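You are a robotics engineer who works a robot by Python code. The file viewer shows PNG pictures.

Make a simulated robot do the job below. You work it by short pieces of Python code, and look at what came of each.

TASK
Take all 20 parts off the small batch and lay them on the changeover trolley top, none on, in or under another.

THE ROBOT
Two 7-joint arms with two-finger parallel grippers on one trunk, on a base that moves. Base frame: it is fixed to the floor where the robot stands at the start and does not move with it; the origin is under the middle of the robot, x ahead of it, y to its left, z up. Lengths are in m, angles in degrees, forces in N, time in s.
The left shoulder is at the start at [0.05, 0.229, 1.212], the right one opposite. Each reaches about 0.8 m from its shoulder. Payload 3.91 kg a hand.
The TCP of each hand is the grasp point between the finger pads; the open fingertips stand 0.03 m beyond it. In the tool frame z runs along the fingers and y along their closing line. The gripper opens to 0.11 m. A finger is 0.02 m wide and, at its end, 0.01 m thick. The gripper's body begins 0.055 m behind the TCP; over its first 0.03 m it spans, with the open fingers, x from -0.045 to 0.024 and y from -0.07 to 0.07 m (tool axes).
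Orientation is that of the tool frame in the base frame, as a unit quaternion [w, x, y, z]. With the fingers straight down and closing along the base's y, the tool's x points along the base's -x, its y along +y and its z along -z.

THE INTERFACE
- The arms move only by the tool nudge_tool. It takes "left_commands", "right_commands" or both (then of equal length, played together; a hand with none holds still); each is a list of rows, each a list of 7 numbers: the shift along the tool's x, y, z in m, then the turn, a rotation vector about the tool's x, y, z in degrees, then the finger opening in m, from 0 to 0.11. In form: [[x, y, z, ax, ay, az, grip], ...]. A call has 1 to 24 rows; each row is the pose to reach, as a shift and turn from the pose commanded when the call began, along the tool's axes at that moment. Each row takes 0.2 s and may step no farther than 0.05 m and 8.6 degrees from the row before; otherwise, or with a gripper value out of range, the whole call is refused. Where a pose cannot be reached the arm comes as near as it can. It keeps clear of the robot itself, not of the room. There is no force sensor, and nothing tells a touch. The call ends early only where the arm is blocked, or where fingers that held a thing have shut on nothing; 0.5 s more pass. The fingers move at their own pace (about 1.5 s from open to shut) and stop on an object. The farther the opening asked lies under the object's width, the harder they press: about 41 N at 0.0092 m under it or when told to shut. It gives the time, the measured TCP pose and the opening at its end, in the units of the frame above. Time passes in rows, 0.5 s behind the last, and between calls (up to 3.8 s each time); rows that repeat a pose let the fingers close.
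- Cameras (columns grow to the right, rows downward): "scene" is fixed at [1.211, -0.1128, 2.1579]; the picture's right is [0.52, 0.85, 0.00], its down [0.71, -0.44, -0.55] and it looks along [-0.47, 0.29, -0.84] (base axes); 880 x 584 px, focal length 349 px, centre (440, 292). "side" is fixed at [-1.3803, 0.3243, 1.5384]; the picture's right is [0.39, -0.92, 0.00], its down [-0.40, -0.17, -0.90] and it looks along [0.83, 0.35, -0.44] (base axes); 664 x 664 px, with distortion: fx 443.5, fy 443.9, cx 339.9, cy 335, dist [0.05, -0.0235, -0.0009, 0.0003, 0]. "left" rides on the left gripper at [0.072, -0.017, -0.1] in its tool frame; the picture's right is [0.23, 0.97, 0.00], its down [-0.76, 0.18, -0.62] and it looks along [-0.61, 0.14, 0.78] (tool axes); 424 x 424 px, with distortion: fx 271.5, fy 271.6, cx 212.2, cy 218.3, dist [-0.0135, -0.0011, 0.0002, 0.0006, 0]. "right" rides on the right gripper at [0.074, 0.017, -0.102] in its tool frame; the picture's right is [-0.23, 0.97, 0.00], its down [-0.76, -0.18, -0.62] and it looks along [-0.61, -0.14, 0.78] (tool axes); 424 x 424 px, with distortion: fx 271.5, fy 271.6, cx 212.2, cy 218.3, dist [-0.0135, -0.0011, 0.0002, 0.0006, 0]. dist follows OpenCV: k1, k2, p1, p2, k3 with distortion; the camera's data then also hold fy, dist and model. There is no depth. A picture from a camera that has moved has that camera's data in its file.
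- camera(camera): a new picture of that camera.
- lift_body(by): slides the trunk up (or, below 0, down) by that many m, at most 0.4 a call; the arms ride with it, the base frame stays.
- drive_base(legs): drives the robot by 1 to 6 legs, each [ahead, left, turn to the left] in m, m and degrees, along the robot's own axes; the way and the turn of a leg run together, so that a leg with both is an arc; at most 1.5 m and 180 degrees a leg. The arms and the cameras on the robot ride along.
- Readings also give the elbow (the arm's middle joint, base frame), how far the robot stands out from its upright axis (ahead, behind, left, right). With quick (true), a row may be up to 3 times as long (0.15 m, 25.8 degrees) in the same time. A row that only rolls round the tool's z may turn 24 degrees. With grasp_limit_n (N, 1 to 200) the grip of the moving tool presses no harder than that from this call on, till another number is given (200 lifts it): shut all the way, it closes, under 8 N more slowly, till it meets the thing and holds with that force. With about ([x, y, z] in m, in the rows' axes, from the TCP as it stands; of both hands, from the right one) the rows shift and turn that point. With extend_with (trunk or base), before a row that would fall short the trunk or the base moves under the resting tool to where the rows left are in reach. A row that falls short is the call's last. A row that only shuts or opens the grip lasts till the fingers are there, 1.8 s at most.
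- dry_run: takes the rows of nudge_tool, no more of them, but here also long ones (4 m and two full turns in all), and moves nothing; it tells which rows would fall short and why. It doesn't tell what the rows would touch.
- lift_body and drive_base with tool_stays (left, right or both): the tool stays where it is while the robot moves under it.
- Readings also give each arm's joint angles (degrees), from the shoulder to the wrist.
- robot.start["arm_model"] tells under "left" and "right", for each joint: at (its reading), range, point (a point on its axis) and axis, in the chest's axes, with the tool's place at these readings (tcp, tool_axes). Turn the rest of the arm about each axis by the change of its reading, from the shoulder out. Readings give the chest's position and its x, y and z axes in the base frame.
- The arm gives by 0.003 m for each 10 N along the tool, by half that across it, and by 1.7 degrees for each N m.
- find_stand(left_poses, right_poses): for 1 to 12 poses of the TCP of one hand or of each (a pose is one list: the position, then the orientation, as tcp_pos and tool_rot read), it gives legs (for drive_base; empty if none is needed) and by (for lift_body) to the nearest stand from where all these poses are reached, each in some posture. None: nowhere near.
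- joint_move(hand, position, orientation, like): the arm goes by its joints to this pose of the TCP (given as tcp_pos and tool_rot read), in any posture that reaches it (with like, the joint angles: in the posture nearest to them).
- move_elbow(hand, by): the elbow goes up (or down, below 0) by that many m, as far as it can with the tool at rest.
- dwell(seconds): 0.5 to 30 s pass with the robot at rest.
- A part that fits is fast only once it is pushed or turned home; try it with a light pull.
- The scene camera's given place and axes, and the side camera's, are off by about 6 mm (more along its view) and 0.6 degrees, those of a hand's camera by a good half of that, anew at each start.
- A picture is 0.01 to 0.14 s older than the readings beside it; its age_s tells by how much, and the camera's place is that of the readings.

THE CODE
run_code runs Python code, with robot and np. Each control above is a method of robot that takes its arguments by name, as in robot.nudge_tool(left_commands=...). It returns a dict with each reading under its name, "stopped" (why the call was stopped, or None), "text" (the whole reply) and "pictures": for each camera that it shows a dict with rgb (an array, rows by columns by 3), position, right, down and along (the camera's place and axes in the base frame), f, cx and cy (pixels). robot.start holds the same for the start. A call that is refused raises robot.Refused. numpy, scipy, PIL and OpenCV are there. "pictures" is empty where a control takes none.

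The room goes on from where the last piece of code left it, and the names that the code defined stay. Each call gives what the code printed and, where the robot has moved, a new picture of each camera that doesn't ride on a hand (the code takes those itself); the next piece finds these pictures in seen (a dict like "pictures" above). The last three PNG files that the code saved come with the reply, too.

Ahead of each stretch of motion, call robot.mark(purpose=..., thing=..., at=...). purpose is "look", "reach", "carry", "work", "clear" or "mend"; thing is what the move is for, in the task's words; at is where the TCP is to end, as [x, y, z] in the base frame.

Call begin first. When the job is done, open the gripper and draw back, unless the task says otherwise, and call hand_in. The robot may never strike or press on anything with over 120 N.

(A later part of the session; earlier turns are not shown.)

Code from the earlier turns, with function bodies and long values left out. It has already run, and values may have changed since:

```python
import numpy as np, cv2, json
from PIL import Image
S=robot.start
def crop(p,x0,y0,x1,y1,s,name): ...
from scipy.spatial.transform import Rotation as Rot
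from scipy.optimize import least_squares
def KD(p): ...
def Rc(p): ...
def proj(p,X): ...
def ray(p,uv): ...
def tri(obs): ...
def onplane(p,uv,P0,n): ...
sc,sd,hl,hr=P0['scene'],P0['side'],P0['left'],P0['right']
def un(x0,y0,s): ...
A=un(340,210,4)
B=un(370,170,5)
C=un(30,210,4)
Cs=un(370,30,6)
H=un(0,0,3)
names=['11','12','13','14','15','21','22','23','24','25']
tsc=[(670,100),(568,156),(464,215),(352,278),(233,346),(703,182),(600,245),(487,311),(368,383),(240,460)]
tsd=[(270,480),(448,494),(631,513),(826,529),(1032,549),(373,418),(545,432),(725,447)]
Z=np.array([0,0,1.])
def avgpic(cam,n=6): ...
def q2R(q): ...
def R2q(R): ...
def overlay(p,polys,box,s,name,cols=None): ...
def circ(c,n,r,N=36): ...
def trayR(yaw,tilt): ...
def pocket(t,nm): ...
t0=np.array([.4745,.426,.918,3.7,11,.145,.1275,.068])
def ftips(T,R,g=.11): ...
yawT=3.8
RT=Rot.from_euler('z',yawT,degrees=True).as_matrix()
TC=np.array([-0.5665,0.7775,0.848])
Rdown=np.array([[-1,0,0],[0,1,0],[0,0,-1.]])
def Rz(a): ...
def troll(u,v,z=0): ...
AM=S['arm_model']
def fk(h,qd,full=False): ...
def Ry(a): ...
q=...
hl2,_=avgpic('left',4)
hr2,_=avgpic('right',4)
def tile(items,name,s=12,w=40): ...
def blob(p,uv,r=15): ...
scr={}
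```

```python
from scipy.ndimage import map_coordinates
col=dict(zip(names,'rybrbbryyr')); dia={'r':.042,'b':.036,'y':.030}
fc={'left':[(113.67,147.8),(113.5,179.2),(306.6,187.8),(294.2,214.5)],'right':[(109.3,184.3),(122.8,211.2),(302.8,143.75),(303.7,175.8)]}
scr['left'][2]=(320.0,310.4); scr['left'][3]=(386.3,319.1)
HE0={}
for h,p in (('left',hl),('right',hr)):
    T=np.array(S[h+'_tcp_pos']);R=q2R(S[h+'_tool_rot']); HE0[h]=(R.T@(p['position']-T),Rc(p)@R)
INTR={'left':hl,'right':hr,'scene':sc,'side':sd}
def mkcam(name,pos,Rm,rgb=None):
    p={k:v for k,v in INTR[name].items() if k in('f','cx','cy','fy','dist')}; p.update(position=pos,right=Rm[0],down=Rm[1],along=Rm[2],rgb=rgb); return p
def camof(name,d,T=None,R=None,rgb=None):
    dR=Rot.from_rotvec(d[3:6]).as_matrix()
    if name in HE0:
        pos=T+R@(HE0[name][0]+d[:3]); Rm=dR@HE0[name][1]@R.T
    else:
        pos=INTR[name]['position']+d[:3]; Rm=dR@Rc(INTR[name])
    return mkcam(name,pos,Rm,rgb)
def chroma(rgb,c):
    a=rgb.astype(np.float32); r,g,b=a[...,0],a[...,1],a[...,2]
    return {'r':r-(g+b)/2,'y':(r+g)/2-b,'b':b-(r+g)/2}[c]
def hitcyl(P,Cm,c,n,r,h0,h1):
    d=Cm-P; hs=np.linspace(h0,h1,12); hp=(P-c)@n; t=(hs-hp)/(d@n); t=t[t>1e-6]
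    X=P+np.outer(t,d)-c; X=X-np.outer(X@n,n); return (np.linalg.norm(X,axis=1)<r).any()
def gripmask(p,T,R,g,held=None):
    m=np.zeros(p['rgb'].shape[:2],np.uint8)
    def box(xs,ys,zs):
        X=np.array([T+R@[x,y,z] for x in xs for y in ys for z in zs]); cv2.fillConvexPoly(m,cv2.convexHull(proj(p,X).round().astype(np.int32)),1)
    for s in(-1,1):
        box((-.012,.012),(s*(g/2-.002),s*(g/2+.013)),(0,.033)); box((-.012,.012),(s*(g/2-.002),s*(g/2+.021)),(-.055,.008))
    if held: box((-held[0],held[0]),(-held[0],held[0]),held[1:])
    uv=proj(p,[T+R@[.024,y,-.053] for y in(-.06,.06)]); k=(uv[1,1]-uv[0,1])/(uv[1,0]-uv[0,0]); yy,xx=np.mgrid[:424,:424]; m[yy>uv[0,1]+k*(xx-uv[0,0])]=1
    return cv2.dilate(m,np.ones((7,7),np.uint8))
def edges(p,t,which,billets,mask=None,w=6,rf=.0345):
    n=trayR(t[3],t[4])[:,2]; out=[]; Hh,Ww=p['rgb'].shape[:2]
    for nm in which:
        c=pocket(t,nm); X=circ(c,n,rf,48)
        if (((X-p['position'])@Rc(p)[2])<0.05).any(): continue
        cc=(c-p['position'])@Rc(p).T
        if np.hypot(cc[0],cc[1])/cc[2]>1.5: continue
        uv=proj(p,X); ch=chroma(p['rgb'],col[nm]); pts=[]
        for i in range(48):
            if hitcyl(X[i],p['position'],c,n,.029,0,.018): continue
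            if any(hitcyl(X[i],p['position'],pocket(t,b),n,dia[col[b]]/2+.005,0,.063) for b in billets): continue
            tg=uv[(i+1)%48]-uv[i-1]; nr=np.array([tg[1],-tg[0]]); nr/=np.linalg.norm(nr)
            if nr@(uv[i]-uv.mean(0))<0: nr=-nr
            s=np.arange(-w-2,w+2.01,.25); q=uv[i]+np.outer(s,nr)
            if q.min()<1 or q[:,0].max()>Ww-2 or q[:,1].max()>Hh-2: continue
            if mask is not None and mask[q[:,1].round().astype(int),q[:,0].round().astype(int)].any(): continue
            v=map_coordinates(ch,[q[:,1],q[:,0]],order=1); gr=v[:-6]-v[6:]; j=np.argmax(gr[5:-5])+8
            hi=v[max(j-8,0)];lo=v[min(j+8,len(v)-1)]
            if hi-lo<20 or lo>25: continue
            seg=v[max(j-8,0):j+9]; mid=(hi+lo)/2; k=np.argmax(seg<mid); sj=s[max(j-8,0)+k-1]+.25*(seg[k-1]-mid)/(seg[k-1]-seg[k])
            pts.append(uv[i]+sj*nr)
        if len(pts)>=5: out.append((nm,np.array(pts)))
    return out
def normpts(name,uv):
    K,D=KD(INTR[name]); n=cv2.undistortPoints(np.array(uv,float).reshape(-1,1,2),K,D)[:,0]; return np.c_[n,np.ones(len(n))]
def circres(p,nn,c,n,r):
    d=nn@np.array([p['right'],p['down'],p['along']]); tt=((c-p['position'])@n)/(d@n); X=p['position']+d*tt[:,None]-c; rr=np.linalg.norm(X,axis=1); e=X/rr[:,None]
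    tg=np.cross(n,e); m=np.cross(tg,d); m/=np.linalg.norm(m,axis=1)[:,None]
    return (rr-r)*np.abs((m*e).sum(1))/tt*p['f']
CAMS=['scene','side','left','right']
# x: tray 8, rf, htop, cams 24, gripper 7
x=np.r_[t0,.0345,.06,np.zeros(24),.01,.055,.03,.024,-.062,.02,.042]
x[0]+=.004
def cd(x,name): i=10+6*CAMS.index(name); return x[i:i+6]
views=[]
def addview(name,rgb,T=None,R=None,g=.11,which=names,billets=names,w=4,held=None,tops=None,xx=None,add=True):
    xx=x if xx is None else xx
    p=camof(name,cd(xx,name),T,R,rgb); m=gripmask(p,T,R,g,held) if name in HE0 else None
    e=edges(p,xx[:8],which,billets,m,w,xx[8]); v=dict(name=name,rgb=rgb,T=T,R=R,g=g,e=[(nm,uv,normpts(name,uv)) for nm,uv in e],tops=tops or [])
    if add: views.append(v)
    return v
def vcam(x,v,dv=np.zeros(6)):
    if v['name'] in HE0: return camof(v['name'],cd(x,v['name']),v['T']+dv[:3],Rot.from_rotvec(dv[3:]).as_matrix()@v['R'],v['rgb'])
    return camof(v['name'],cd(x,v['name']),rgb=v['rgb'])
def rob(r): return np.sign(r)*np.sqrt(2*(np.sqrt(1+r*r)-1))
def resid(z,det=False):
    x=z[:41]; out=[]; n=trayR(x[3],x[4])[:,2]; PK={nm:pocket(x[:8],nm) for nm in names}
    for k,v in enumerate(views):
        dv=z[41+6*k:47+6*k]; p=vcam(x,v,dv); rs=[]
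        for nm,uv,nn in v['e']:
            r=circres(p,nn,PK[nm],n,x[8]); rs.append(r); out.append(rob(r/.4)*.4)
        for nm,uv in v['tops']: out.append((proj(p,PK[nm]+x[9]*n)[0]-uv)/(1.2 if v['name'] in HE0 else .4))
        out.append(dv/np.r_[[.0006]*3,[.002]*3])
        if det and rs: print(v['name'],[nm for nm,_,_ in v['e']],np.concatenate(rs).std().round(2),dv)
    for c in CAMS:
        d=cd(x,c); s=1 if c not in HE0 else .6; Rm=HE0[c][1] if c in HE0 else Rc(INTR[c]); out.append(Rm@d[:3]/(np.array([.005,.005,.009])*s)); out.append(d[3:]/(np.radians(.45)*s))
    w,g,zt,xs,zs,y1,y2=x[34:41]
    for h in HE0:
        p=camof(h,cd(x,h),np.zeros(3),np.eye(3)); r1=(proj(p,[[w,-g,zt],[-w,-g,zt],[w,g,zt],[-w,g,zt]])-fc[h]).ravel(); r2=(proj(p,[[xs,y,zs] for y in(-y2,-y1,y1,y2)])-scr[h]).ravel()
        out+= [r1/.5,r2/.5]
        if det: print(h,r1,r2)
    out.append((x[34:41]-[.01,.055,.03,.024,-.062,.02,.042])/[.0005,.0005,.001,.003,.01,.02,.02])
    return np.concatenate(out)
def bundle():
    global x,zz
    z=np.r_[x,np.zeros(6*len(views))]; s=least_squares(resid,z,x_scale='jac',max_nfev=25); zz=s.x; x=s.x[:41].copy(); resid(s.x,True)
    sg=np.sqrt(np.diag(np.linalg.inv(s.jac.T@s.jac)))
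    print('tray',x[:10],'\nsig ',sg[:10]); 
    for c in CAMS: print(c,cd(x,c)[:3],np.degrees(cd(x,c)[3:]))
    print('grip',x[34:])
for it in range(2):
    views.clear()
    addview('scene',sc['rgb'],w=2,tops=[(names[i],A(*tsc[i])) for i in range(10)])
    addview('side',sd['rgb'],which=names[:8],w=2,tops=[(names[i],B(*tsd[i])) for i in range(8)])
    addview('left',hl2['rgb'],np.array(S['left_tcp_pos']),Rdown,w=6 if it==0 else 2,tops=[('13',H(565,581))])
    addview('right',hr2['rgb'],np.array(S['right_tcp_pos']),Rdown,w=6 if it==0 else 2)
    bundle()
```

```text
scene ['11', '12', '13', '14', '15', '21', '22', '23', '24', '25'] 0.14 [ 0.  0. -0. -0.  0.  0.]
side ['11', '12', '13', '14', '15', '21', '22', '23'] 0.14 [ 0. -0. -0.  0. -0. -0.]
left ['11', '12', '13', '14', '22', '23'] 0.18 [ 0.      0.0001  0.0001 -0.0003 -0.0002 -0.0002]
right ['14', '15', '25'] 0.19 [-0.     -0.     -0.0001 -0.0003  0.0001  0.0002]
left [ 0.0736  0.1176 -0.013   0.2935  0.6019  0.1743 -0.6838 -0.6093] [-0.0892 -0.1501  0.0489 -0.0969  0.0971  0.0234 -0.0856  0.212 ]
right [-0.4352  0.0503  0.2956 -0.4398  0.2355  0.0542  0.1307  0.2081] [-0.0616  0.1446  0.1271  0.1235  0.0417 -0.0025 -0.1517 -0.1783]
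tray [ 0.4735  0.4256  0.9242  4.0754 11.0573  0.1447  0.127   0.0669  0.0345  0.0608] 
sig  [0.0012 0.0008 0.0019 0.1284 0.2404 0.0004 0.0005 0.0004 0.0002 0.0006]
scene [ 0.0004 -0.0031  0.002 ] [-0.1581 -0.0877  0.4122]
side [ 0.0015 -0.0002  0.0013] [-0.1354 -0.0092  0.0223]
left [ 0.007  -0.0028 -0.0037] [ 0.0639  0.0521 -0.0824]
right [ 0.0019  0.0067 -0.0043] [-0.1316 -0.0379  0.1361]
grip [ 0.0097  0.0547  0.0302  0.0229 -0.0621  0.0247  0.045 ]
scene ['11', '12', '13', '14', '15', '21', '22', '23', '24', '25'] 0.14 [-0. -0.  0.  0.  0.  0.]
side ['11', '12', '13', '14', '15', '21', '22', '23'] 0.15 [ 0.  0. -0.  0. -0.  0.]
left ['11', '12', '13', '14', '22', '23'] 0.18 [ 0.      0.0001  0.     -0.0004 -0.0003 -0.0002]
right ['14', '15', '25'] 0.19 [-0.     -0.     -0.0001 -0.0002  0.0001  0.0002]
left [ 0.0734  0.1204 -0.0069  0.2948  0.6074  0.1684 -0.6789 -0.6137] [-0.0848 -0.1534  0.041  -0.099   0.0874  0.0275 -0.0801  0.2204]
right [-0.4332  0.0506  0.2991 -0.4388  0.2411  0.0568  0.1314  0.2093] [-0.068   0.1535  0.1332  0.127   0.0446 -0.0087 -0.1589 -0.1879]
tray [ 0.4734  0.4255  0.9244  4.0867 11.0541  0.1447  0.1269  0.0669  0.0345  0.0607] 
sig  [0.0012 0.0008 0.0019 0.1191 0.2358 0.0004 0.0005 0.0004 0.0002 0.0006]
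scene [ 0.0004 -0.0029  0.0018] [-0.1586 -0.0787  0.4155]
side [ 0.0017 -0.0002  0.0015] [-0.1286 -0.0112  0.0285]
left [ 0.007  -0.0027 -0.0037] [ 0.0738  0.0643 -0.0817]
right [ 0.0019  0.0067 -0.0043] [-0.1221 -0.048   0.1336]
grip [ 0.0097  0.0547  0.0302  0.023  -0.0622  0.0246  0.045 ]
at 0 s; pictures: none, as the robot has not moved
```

```python
HS=('left','right')
last=S
def chest(r):
    ax=np.array(r['chest axes'][0]); p=np.array(r['chest position']); return np.array([p[0],p[1],0.]),np.degrees(np.arctan2(ax[1],ax[0]))
cmd={h:[np.array(AM[h]['tcp'])+np.array(S['chest position']),Rdown.copy(),.11] for h in HS}
def tn(): return trayR(x[3],x[4])[:,2]
def trayrot(head):
    n=tn(); ax=np.cross(Z,n); return Rot.from_rotvec(ax/np.linalg.norm(ax)*np.arccos(n[2])).as_matrix()@Rz(head)@Rdown
def above(nm,h): return pocket(x[:8],nm)+h*tn()
def ease(N,a=1,b=1):
    t=(np.arange(400)+.5)/400; v=np.ones(400)
    if a: v=np.minimum(v,np.sin(np.pi/2*np.clip(t/.3,0,1)))
    if b: v=np.minimum(v,np.sin(np.pi/2*np.clip((1-t)/(.3 if b==1 else .6),0,1))**(1 if b==1 else 1.6))
    s=np.r_[0,np.cumsum(v)]; s/=s[-1]; return np.interp(np.arange(1,N+1)/N,np.linspace(0,1,401),s)
def bez(P,u):
    P=[np.array(p,float)[None]*np.ones((len(u),1)) for p in P]
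    while len(P)>1: P=[a*(1-u[:,None])+b*u[:,None] for a,b in zip(P,P[1:])]
    return P[0]
def seg(st,parts,R1,g1,N,a=1,b=1,rw=(0,1),gw=(0,1)):
    # parts: list of bezier control lists (each continues from the last point); rw, gw: stretch of the way in which the hand turns / opens
    pts=[np.array(st[0])[None]]
    for c in parts: pts.append(bez([pts[-1][-1]]+list(c),np.linspace(0,1,101)[1:]))
    pts=np.vstack(pts); L=np.r_[0,np.cumsum(np.linalg.norm(np.diff(pts,axis=0),axis=1))+1e-12*np.arange(1,len(pts))]
    rv=Rot.from_matrix(R1@st[1].T).as_rotvec(); out=[]
    for s in ease(N,a,b):
        f=lambda w:float(np.clip((s-w[0])/(w[1]-w[0]),0,1))
        out.append([np.array([np.interp(s*L[-1],L,pts[:,k]) for k in range(3)]),Rot.from_rotvec(rv*f(rw)).as_matrix()@st[1],g1 if s>=gw[0] else st[2]])
    return out
def rows(h,tr):
    T,R,_=cmd[h]; return [[float(v) for v in np.r_[R.T@(p-T),Rot.from_matrix(R.T@r).as_rotvec(degrees=True),g]] for p,r,g in tr]
def steps(h,tr):
    P=np.array([cmd[h][0]]+[t[0] for t in tr]); Rs=[cmd[h][1]]+[t[1] for t in tr]
    return np.linalg.norm(np.diff(P,axis=0),axis=1),np.array([np.degrees(Rot.from_matrix(a.T@b).magnitude()) for a,b in zip(Rs,Rs[1:])])
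def dry(tr):
    for h in tr: s=steps(h,tr[h]); print(h,len(tr[h]),'rows; max step',s[0].max().round(4),s[1].max().round(1))
    r=robot.dry_run(**{h+'_commands':rows(h,tr[h]) for h in tr}); print(r['text']); return r
def report(r):
    print('t',r['time'],'stopped',r['stopped'],'chest',r['chest position'],round(chest(r)[1],2),'xyh',r['robot x, y, heading'],'out',r['stands out'])
    for h in HS:
        T=np.array(r[h+'_tcp_pos']);R=q2R(r[h+'_tool_rot'])
        print(' ',h,T,'err(tool,mm)',(cmd[h][1].T@(T-cmd[h][0])*1000).round(1),'rot',Rot.from_matrix(cmd[h][1].T@R).as_rotvec(degrees=True).round(2),'gap',r[h+'_finger_gap'],'q',r[h+'_joint angles'],'elb',r[h+'_elbow'])
log=[]
def play(tr,**kw):
    global last
    r=robot.nudge_tool(**{h+'_commands':rows(h,tr[h]) for h in tr},**kw); last=r
    for h in tr: cmd[h]=[tr[h][-1][0].copy(),tr[h][-1][1].copy(),tr[h][-1][2]]
    log.append(r); report(r)
    if r['stopped']: print(r['text'])
    return r
n=tn(); Rg=trayrot(4)
pair={'left':'13','right':'15'}
tr={h:seg(cmd[h],[[above(pair[h],.17),above(pair[h],.115)]],Rg,.07,7) for h in HS}
full={h:tr[h]+seg(tr[h][-1],[[above(pair[h],.056)]],Rg,.07,4) for h in HS}
dry(full);
```

```text
left 11 rows; max step 0.0188 2.1
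right 11 rows; max step 0.0361 2.1
every row is in reach
at 0 s; pictures: scene, side
```

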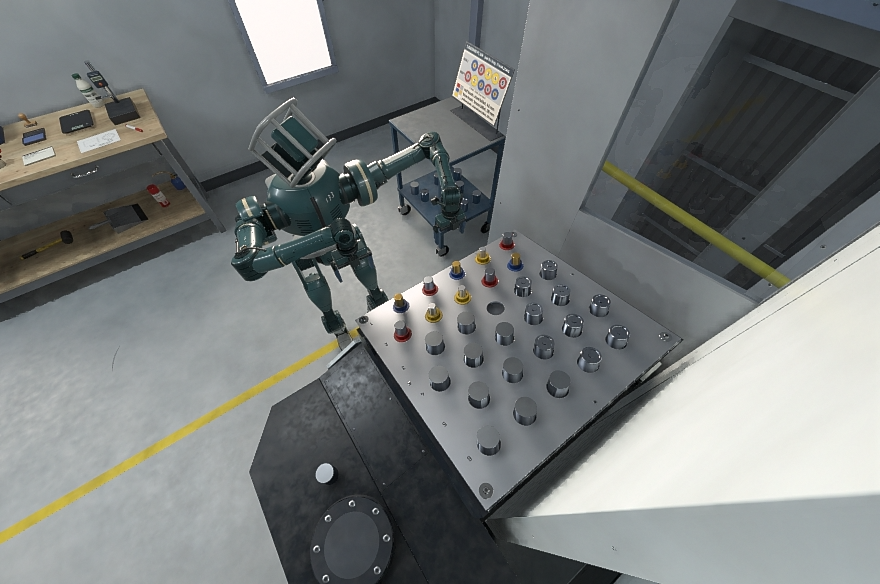

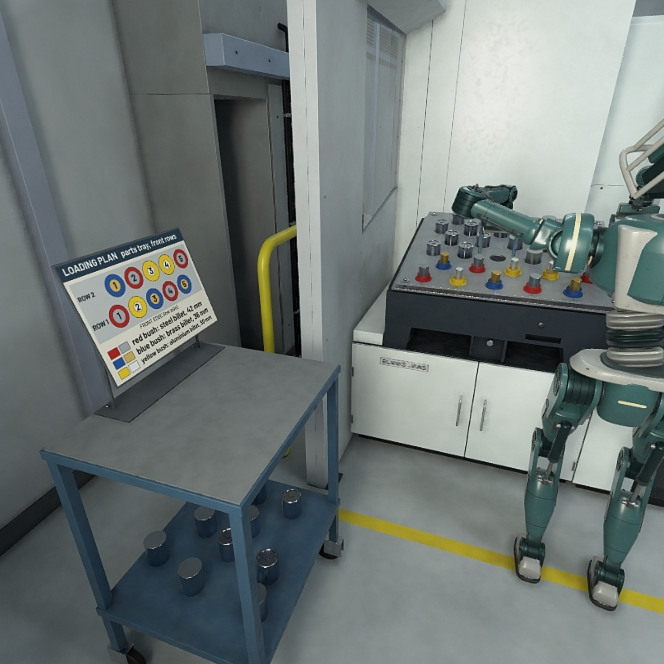

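```python
L3=lambda p:[round(float(v),4) for v in p]
robot.mark(purpose='reach',thing='brass billets of the small batch, row 1 places 3 and 5',at=L3(above('13',.056)))
r=play(tr)
def pose(h,r=None):
    r=r or last; return np.array(r[h+'_tcp_pos']),q2R(r[h+'_tool_rot'])
def model_polys(bushes,billets):
    n=tn(); pol=[]
    for nm in bushes: c=above(nm,0); pol+=[circ(c,n,x[8]),circ(c+.017*n,n,.026)]
    for nm in billets: pol+=[circ(above(nm,x[9]),n,dia[col[nm]]/2)]
    return pol
billets=list(names); bushes=list(names)
for h,f in zip(HS,'ab'):
    p,_=avgpic(h,2); T,R=pose(h)
    print(h,'cam in tool',R.T@(p['position']-T))
    v=addview(h,p['rgb'],T,R,last[h+'_finger_gap'],w=4)
    overlay(vcam(x,v),model_polys(bushes,billets)+ftips(T,R,last[h+'_finger_gap']),(0,0,424,330),3,f+'.png')
bundle()
```

```text
t 1.9 stopped None chest [0.0, 0.0, 1.213] 0.0 xyh [-0.0026, 0.0002, -0.1] out [0.506, 0.295, 0.578, 0.295]
  left [0.4521 0.4244 1.0365] err(tool,mm) [-0.5  0.4  0.8] rot [-0.17  0.25  0.1 ] gap 0.0697 q [-35.4, 114.0, 22.9, 102.4, 101.1, -62.3, 27.6] elb [0.1429, 0.5088, 1.3104]
  right [0.4719 0.1354 1.0362] err(tool,mm) [0.3 0.1 1. ] rot [0.06 0.15 0.08] gap 0.0698 q [96.3, -10.4, -96.3, 67.2, -91.9, 82.5, -105.9] elb [0.3478, -0.1524, 1.2425]
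left cam in tool [ 0.0738 -0.016  -0.0998]
right cam in tool [ 0.0749  0.0171 -0.1007]
scene ['11', '12', '13', '14', '15', '21', '22', '23', '24', '25'] 0.15 [-0. -0.  0. -0.  0. -0.]
side ['11', '12', '13', '14', '15', '21', '22', '23'] 0.16 [-0.  0.  0.  0. -0. -0.]
left ['11', '12', '13', '14', '22', '23'] 0.17 [ 0.0003  0.0001  0.0002 -0.0003 -0.0006 -0.0003]
right ['14', '15', '25'] 0.18 [ 0.0001 -0.0004  0.     -0.0009 -0.0005 -0.0005]
left ['12', '13', '14', '21', '22', '23', '24'] 0.24 [-0.0004 -0.0004 -0.0002 -0.0003  0.0004  0.0002]
right ['14', '15', '25'] 0.31 [-0.0001  0.0008 -0.0001  0.0007  0.      0.0001]
left [ 0.1419  0.1538  0.05    0.3157  0.6361  0.2376 -0.6777 -0.5762] [-0.1196 -0.1535  0.0538 -0.1015  0.1255  0.009  -0.1076  0.1863]
right [-0.4657  0.0989  0.3139 -0.4288  0.1716 -0.0292  0.0927  0.1236] [-0.003   0.1774  0.0861  0.1588 -0.0116  0.0025 -0.1314 -0.1995]
tray [ 0.4741  0.4255  0.925   4.1268 11.1262  0.145   0.1268  0.0672  0.0346  0.0608] 
sig  [0.001  0.0005 0.0015 0.0894 0.1945 0.0003 0.0004 0.0003 0.0001 0.0006]
scene [ 0.0014 -0.0048  0.0047] [-0.1501 -0.1239  0.4532]
side [-0.0015 -0.0009  0.0029] [-0.1363  0.0003  0.0442]
left [ 0.0076 -0.003  -0.0044] [ 0.1524  0.0357 -0.0652]
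right [ 0.0025  0.007  -0.005 ] [-0.026   0.0071  0.0968]
grip [ 0.0098  0.055   0.03    0.023  -0.0625  0.0249  0.0454]
at 2 s; pictures: scene, side, a.png, b.png
```

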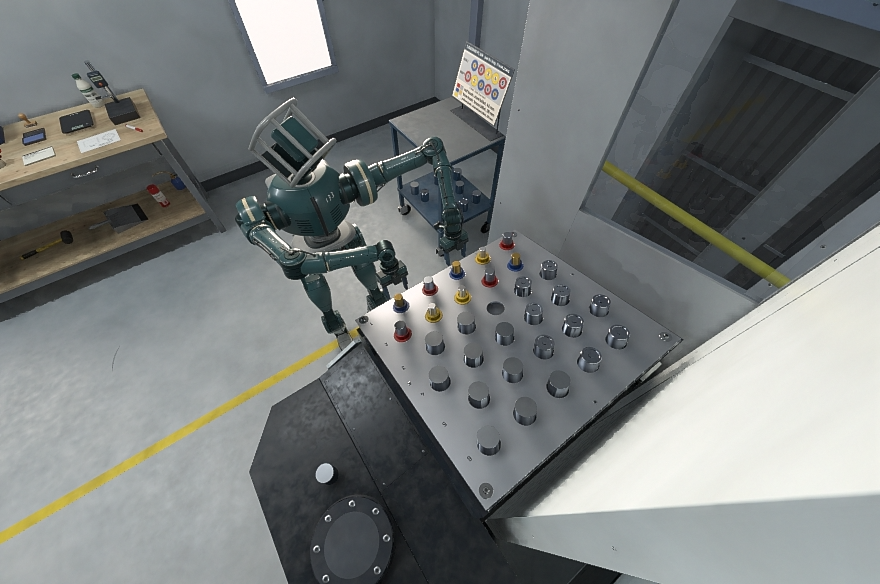

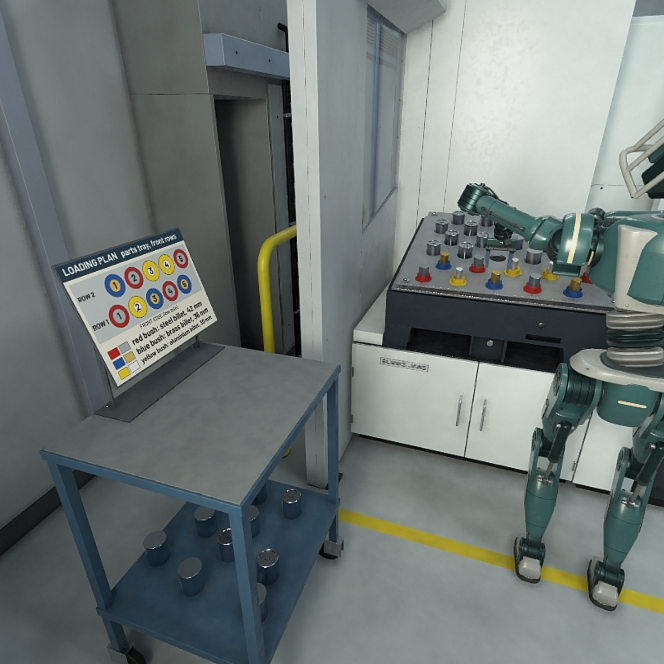

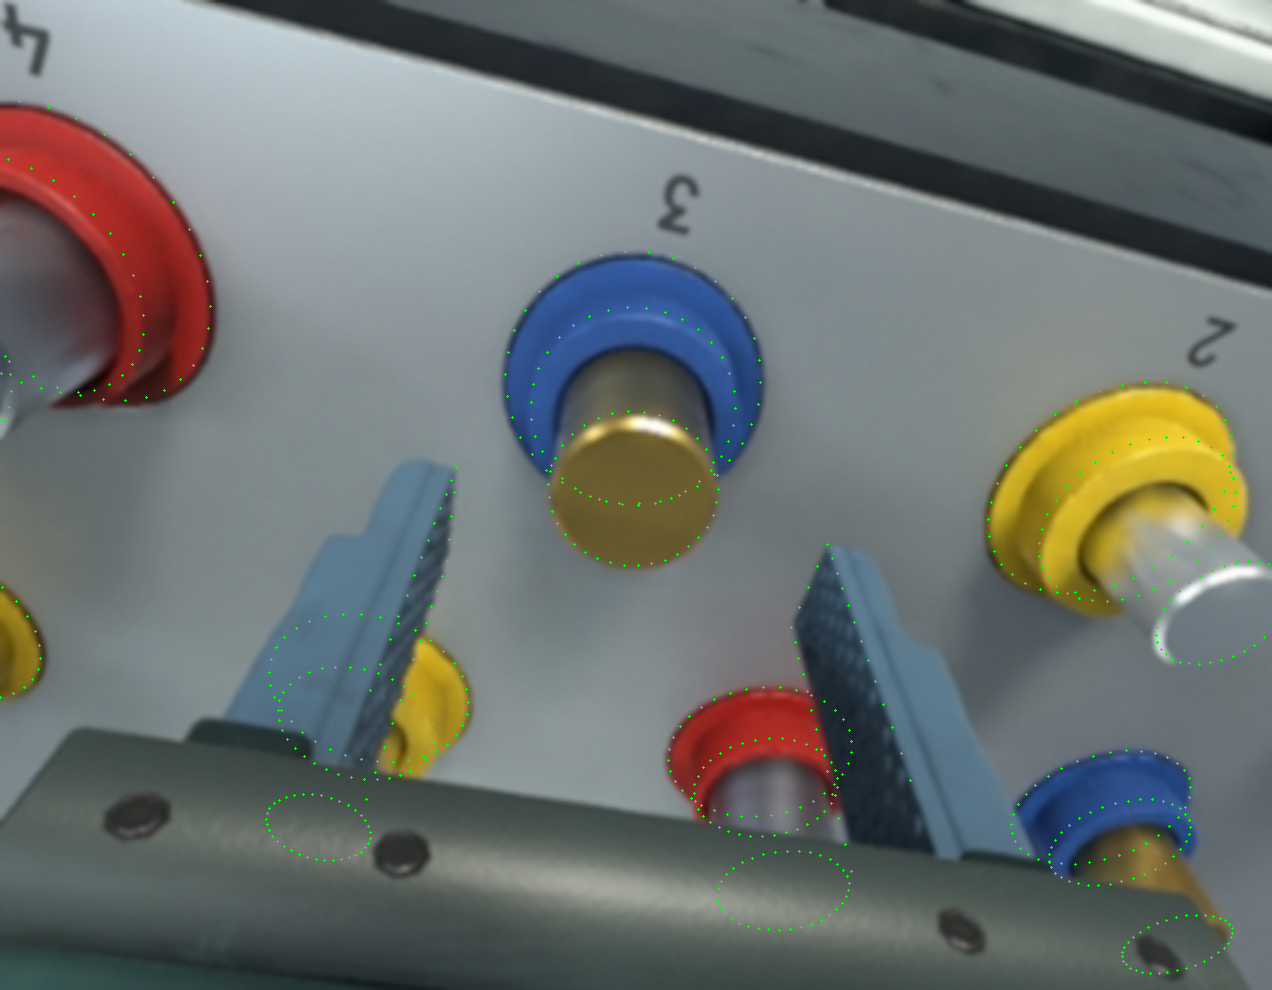

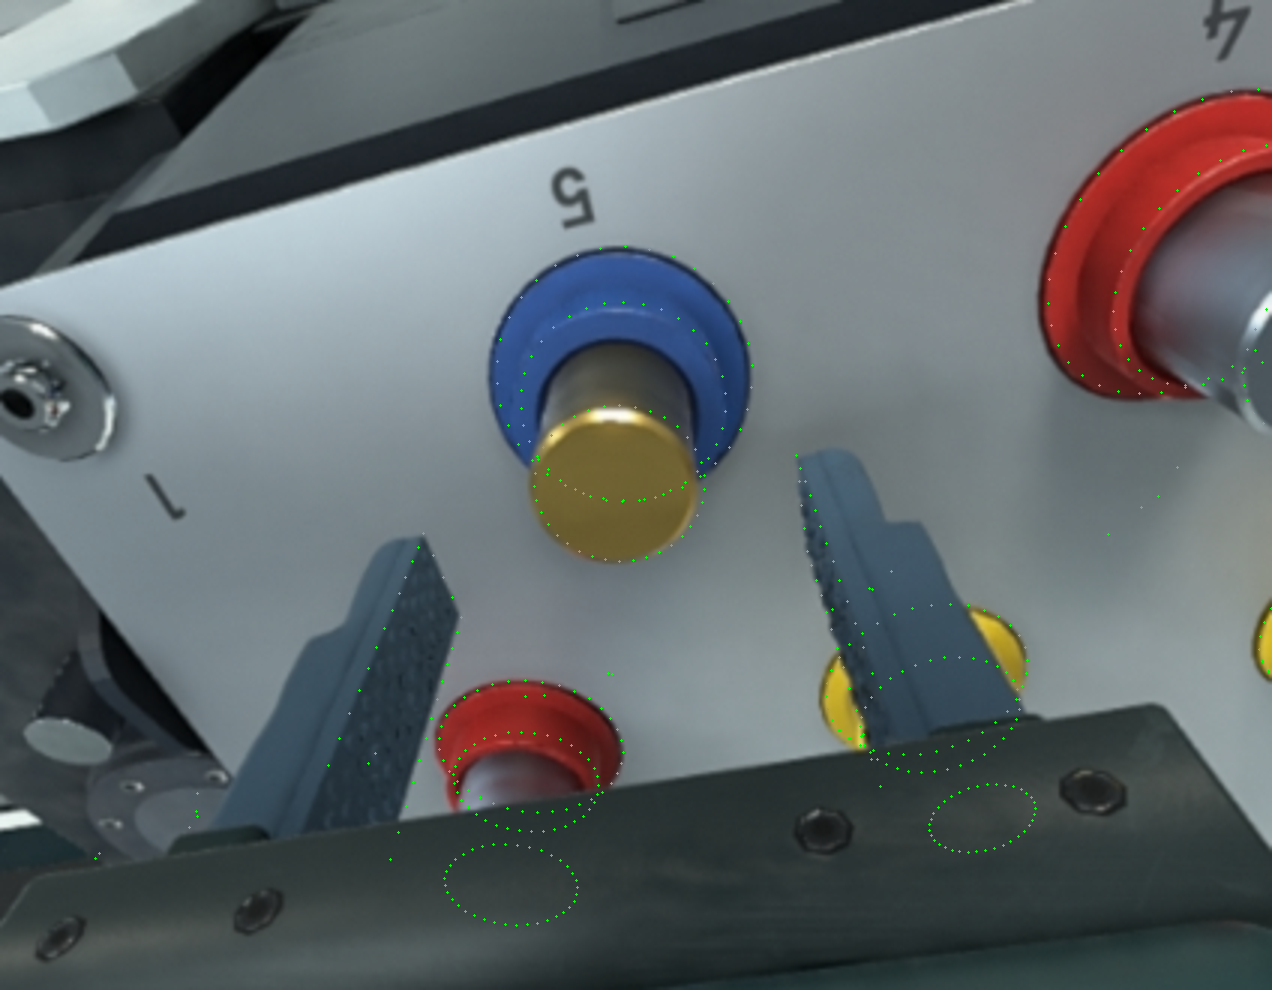

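```python
def locate(h,save=None,w=5):
    p,_=avgpic(h,1); T,R=pose(h); g=last[h+'_finger_gap']; n=tn(); dv=np.zeros(6)
    for ww in (w,2):
        v=addview(h,p['rgb'],T+dv[:3],Rot.from_rotvec(dv[3:]).as_matrix()@R,g,which=bushes,billets=billets,w=ww,add=False); v['T']=T; v['R']=R
        def f(d):
            c=vcam(x,v,d); return np.concatenate([rob(circres(c,nn,above(nm,0),n,x[8])/.4)*.4 for nm,uv,nn in v['e']]+[d/np.r_[[.003]*3,[.002]*3]])
        s=least_squares(f,dv,x_scale=1e-3); dv=s.x
    Tv=T+dv[:3]
    print(h,'seen',[(nm,len(uv)) for nm,uv,_ in v['e']],'rms',s.fun.std().round(2),'vision-reading mm',(dv[:3]*1e3).round(1),'vision-cmd mm',((Tv-cmd[h][0])*1e3).round(1))
    if save: overlay(vcam(x,v,dv),model_polys(bushes,billets),(0,0,424,330),2,save)
    return Tv,v
for h in HS:
    Tv,_=locate(h); cmd[h][0]=Tv
HG=.056
def hold(st,g,N=1): return [[st[0].copy(),st[1].copy(),g] for _ in range(N)]
Rg=trayrot(4); tr={}
for h in HS:
    nm=pair[h]; t=seg(cmd[h],[[above(nm,HG)]],Rg,.06,4); g=dia[col[nm]]-.013
    t+=hold(t[-1],g); t+=seg(t[-1],[[above(nm,HG+.125)]],Rg,g,7); tr[h]=t
dry(tr)
r=play(tr)
for h in HS: billets.remove(pair[h])
def snap(h,name,polys=[],s=3,box=(0,0,424,330)):
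    p,_=avgpic(h,1); T,R=pose(h); c=camof(h,cd(x,h),T,R,p['rgb']); overlay(c,polys,box,s,name); return c
cl=snap('left','a.png'); cr=snap('right','b.png')
p,_=avgpic('side',2); crop(p,400,170,664,320,6,'c.png')
```

```text
left seen [('12', 26), ('13', 32), ('14', 25), ('21', 16), ('22', 16), ('23', 9), ('24', 9)] rms 0.23 vision-reading mm [-0.4 -0.5 -0.2] vision-cmd mm [ 0.2  0.  -0.9]
right seen [('14', 26), ('15', 32), ('25', 16)] rms 0.26 vision-reading mm [-0.1  0.9 -0.3] vision-cmd mm [-0.3  1.  -1.3]
left 12 rows; max step 0.0228 0.0
right 12 rows; max step 0.0228 0.0
every row is in reach
t 6.2 stopped None chest [0.0006, 0.001, 1.2125] 0.0 xyh [-0.0026, 0.0002, -0.1] out [0.495, 0.295, 0.582, 0.295]
  left [0.4392 0.4237 1.1024] err(tool,mm) [0.  0.7 0.2] rot [ 0.19 -0.    0.07] gap 0.0359 q [-23.8, 112.3, 23.1, 103.9, 104.3, -72.9, 26.6] elb [0.1159, 0.5163, 1.3205]
  right [0.4602 0.133  1.1011] err(tool,mm) [ 0.2 -0.8  1.5] rot [0.06 0.33 0.08] gap 0.0357 q [102.8, -9.2, -91.3, 69.4, -87.5, 88.4, -105.3] elb [0.3453, -0.1581, 1.2804]
at 6 s; pictures: scene, side, a.png, b.png, c.png
```

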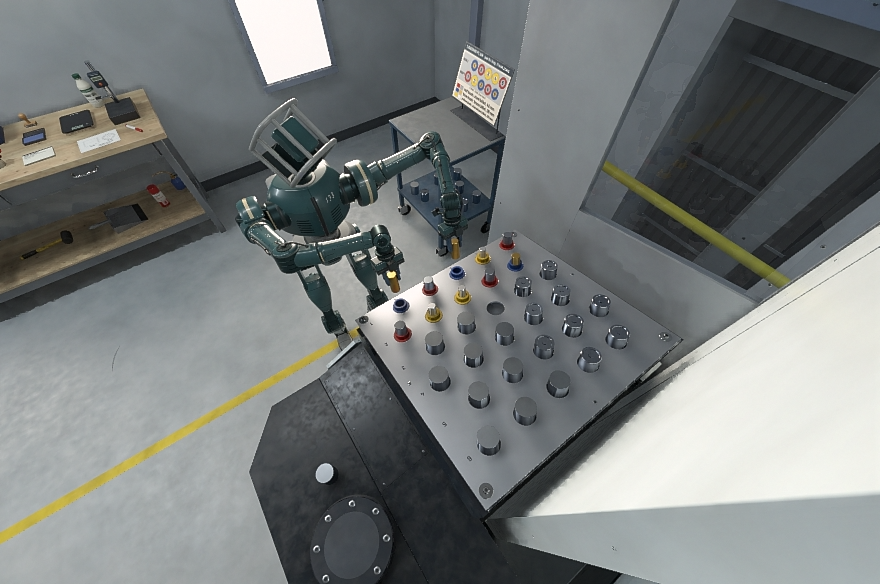

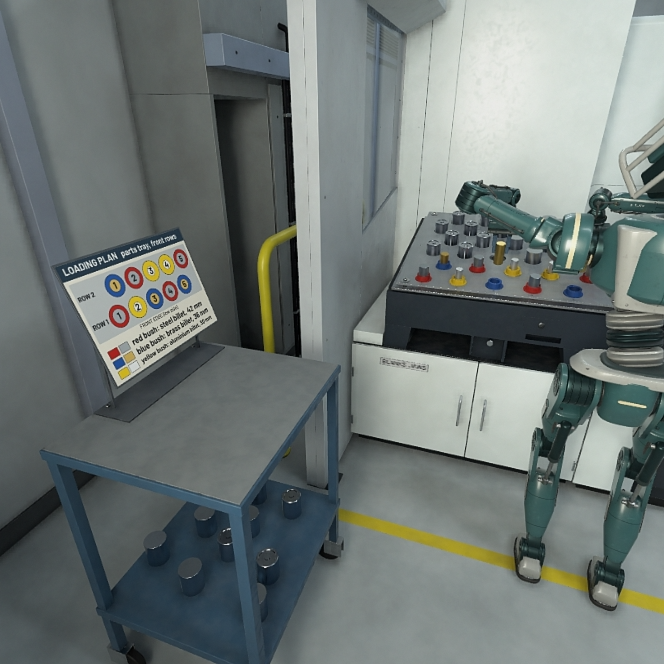

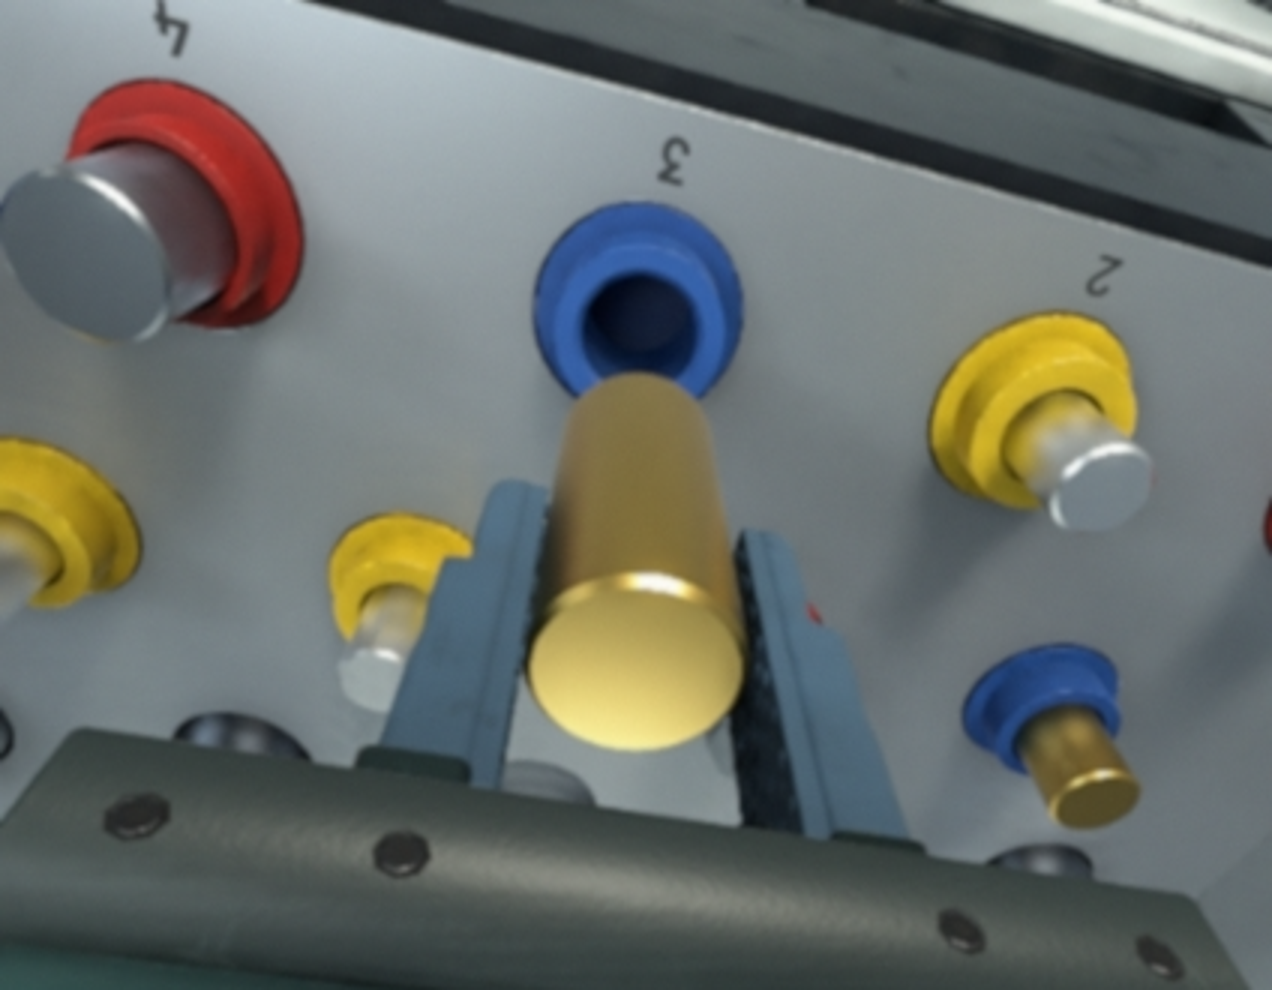

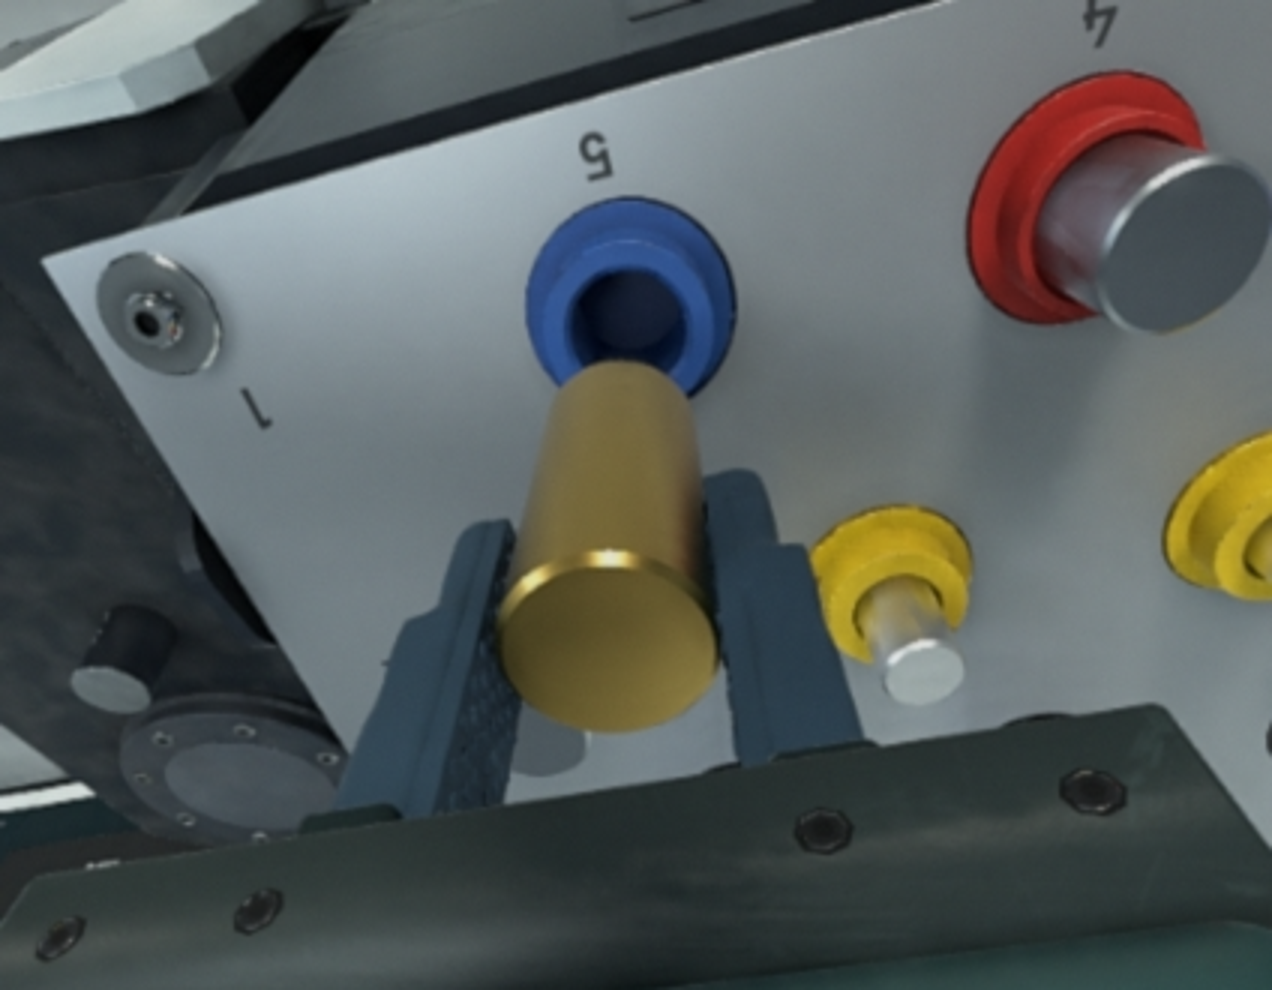

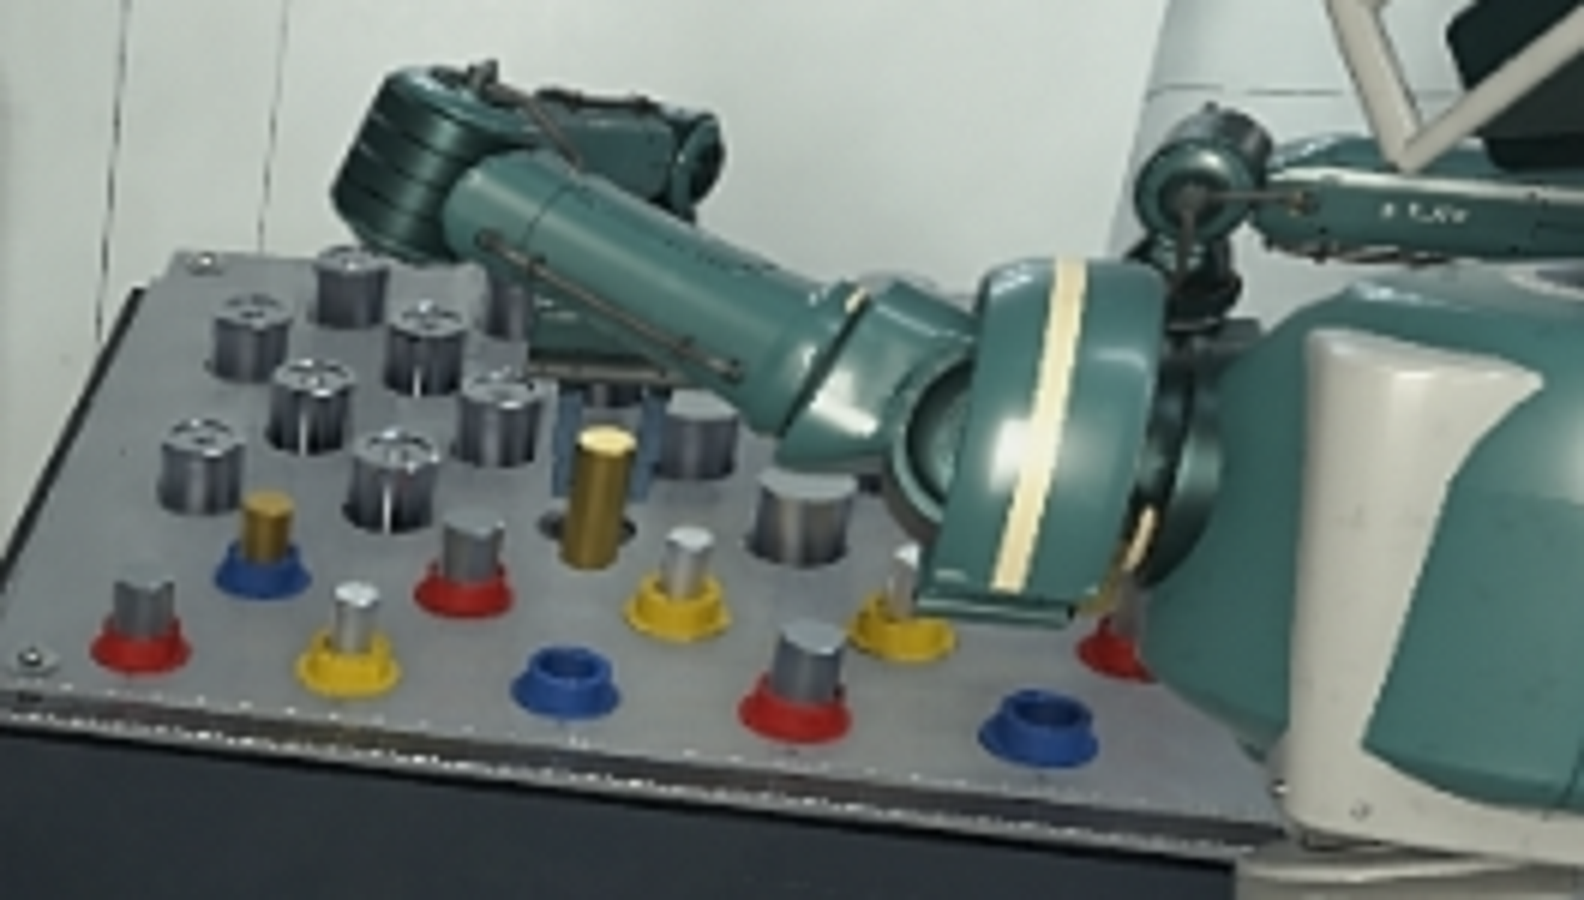

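```python
SC=camof('scene',cd(x,'scene'),rgb=seen['scene']['rgb']); SD=camof('side',cd(x,'side'),rgb=p['rgb'])
def heldpolys(h,d,z0=-.005,z1=.085,x0=0,pit=0):
    T,R=pose(h); a=R@Ry(pit)@Z; c=T+R@[x0,0,0]; return [circ(c+z0*a,a,d/2),circ(c+z1*a,a,d/2)]
i1=overlay(cl,heldpolys('left',.036),(150,100,280,270),6,None); i2=overlay(cr,heldpolys('right',.036),(140,100,270,270),6,None)
Image.fromarray(np.hstack([i1,i2])).save('a.png')
i1=overlay(SD,heldpolys('left',.036),(480,230,520,275),14,None); i2=overlay(SC,heldpolys('left',.036),(435,225,475,270),14,None); i3=overlay(SC,heldpolys('right',.036),(375,260,415,305),14,None)
Image.fromarray(np.hstack([i1,i2,i3])).save('b.png')
print(tri([(SC,Cs(115,543)),(SD,C(845,1186))]))
print(tri([(SC,Cs(482,484)),(SD,C(398,849))]))
print(tri([(SC,Cs(728,668)),(SD,C(779,548))]))
for nm,uv in [('near-front',C(845,1186)),('near-back',C(42,960)),('far-front',C(1241,622))]: print(nm,onplane(SD,uv,[0,0,0.85],Z))
```

```text
(array([-0.8647,  0.7544,  0.8543]), [np.float64(0.0016230667404813861), np.float64(0.0016230667404814167)])
(array([-0.7508,  1.1616,  0.8599]), [np.float64(0.0014696258784535985), np.float64(0.0014696258784542412)])
(array([-0.3213,  1.1941,  0.8607]), [np.float64(0.0003496858084607799), np.float64(0.00034968580846109454)])
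near-front [-0.8607  0.759   0.85  ]
near-back [-0.8972  1.2809  0.85  ]
far-front [-0.2666  0.7993  0.85  ]
at 6 s; pictures: a.png, b.png
```

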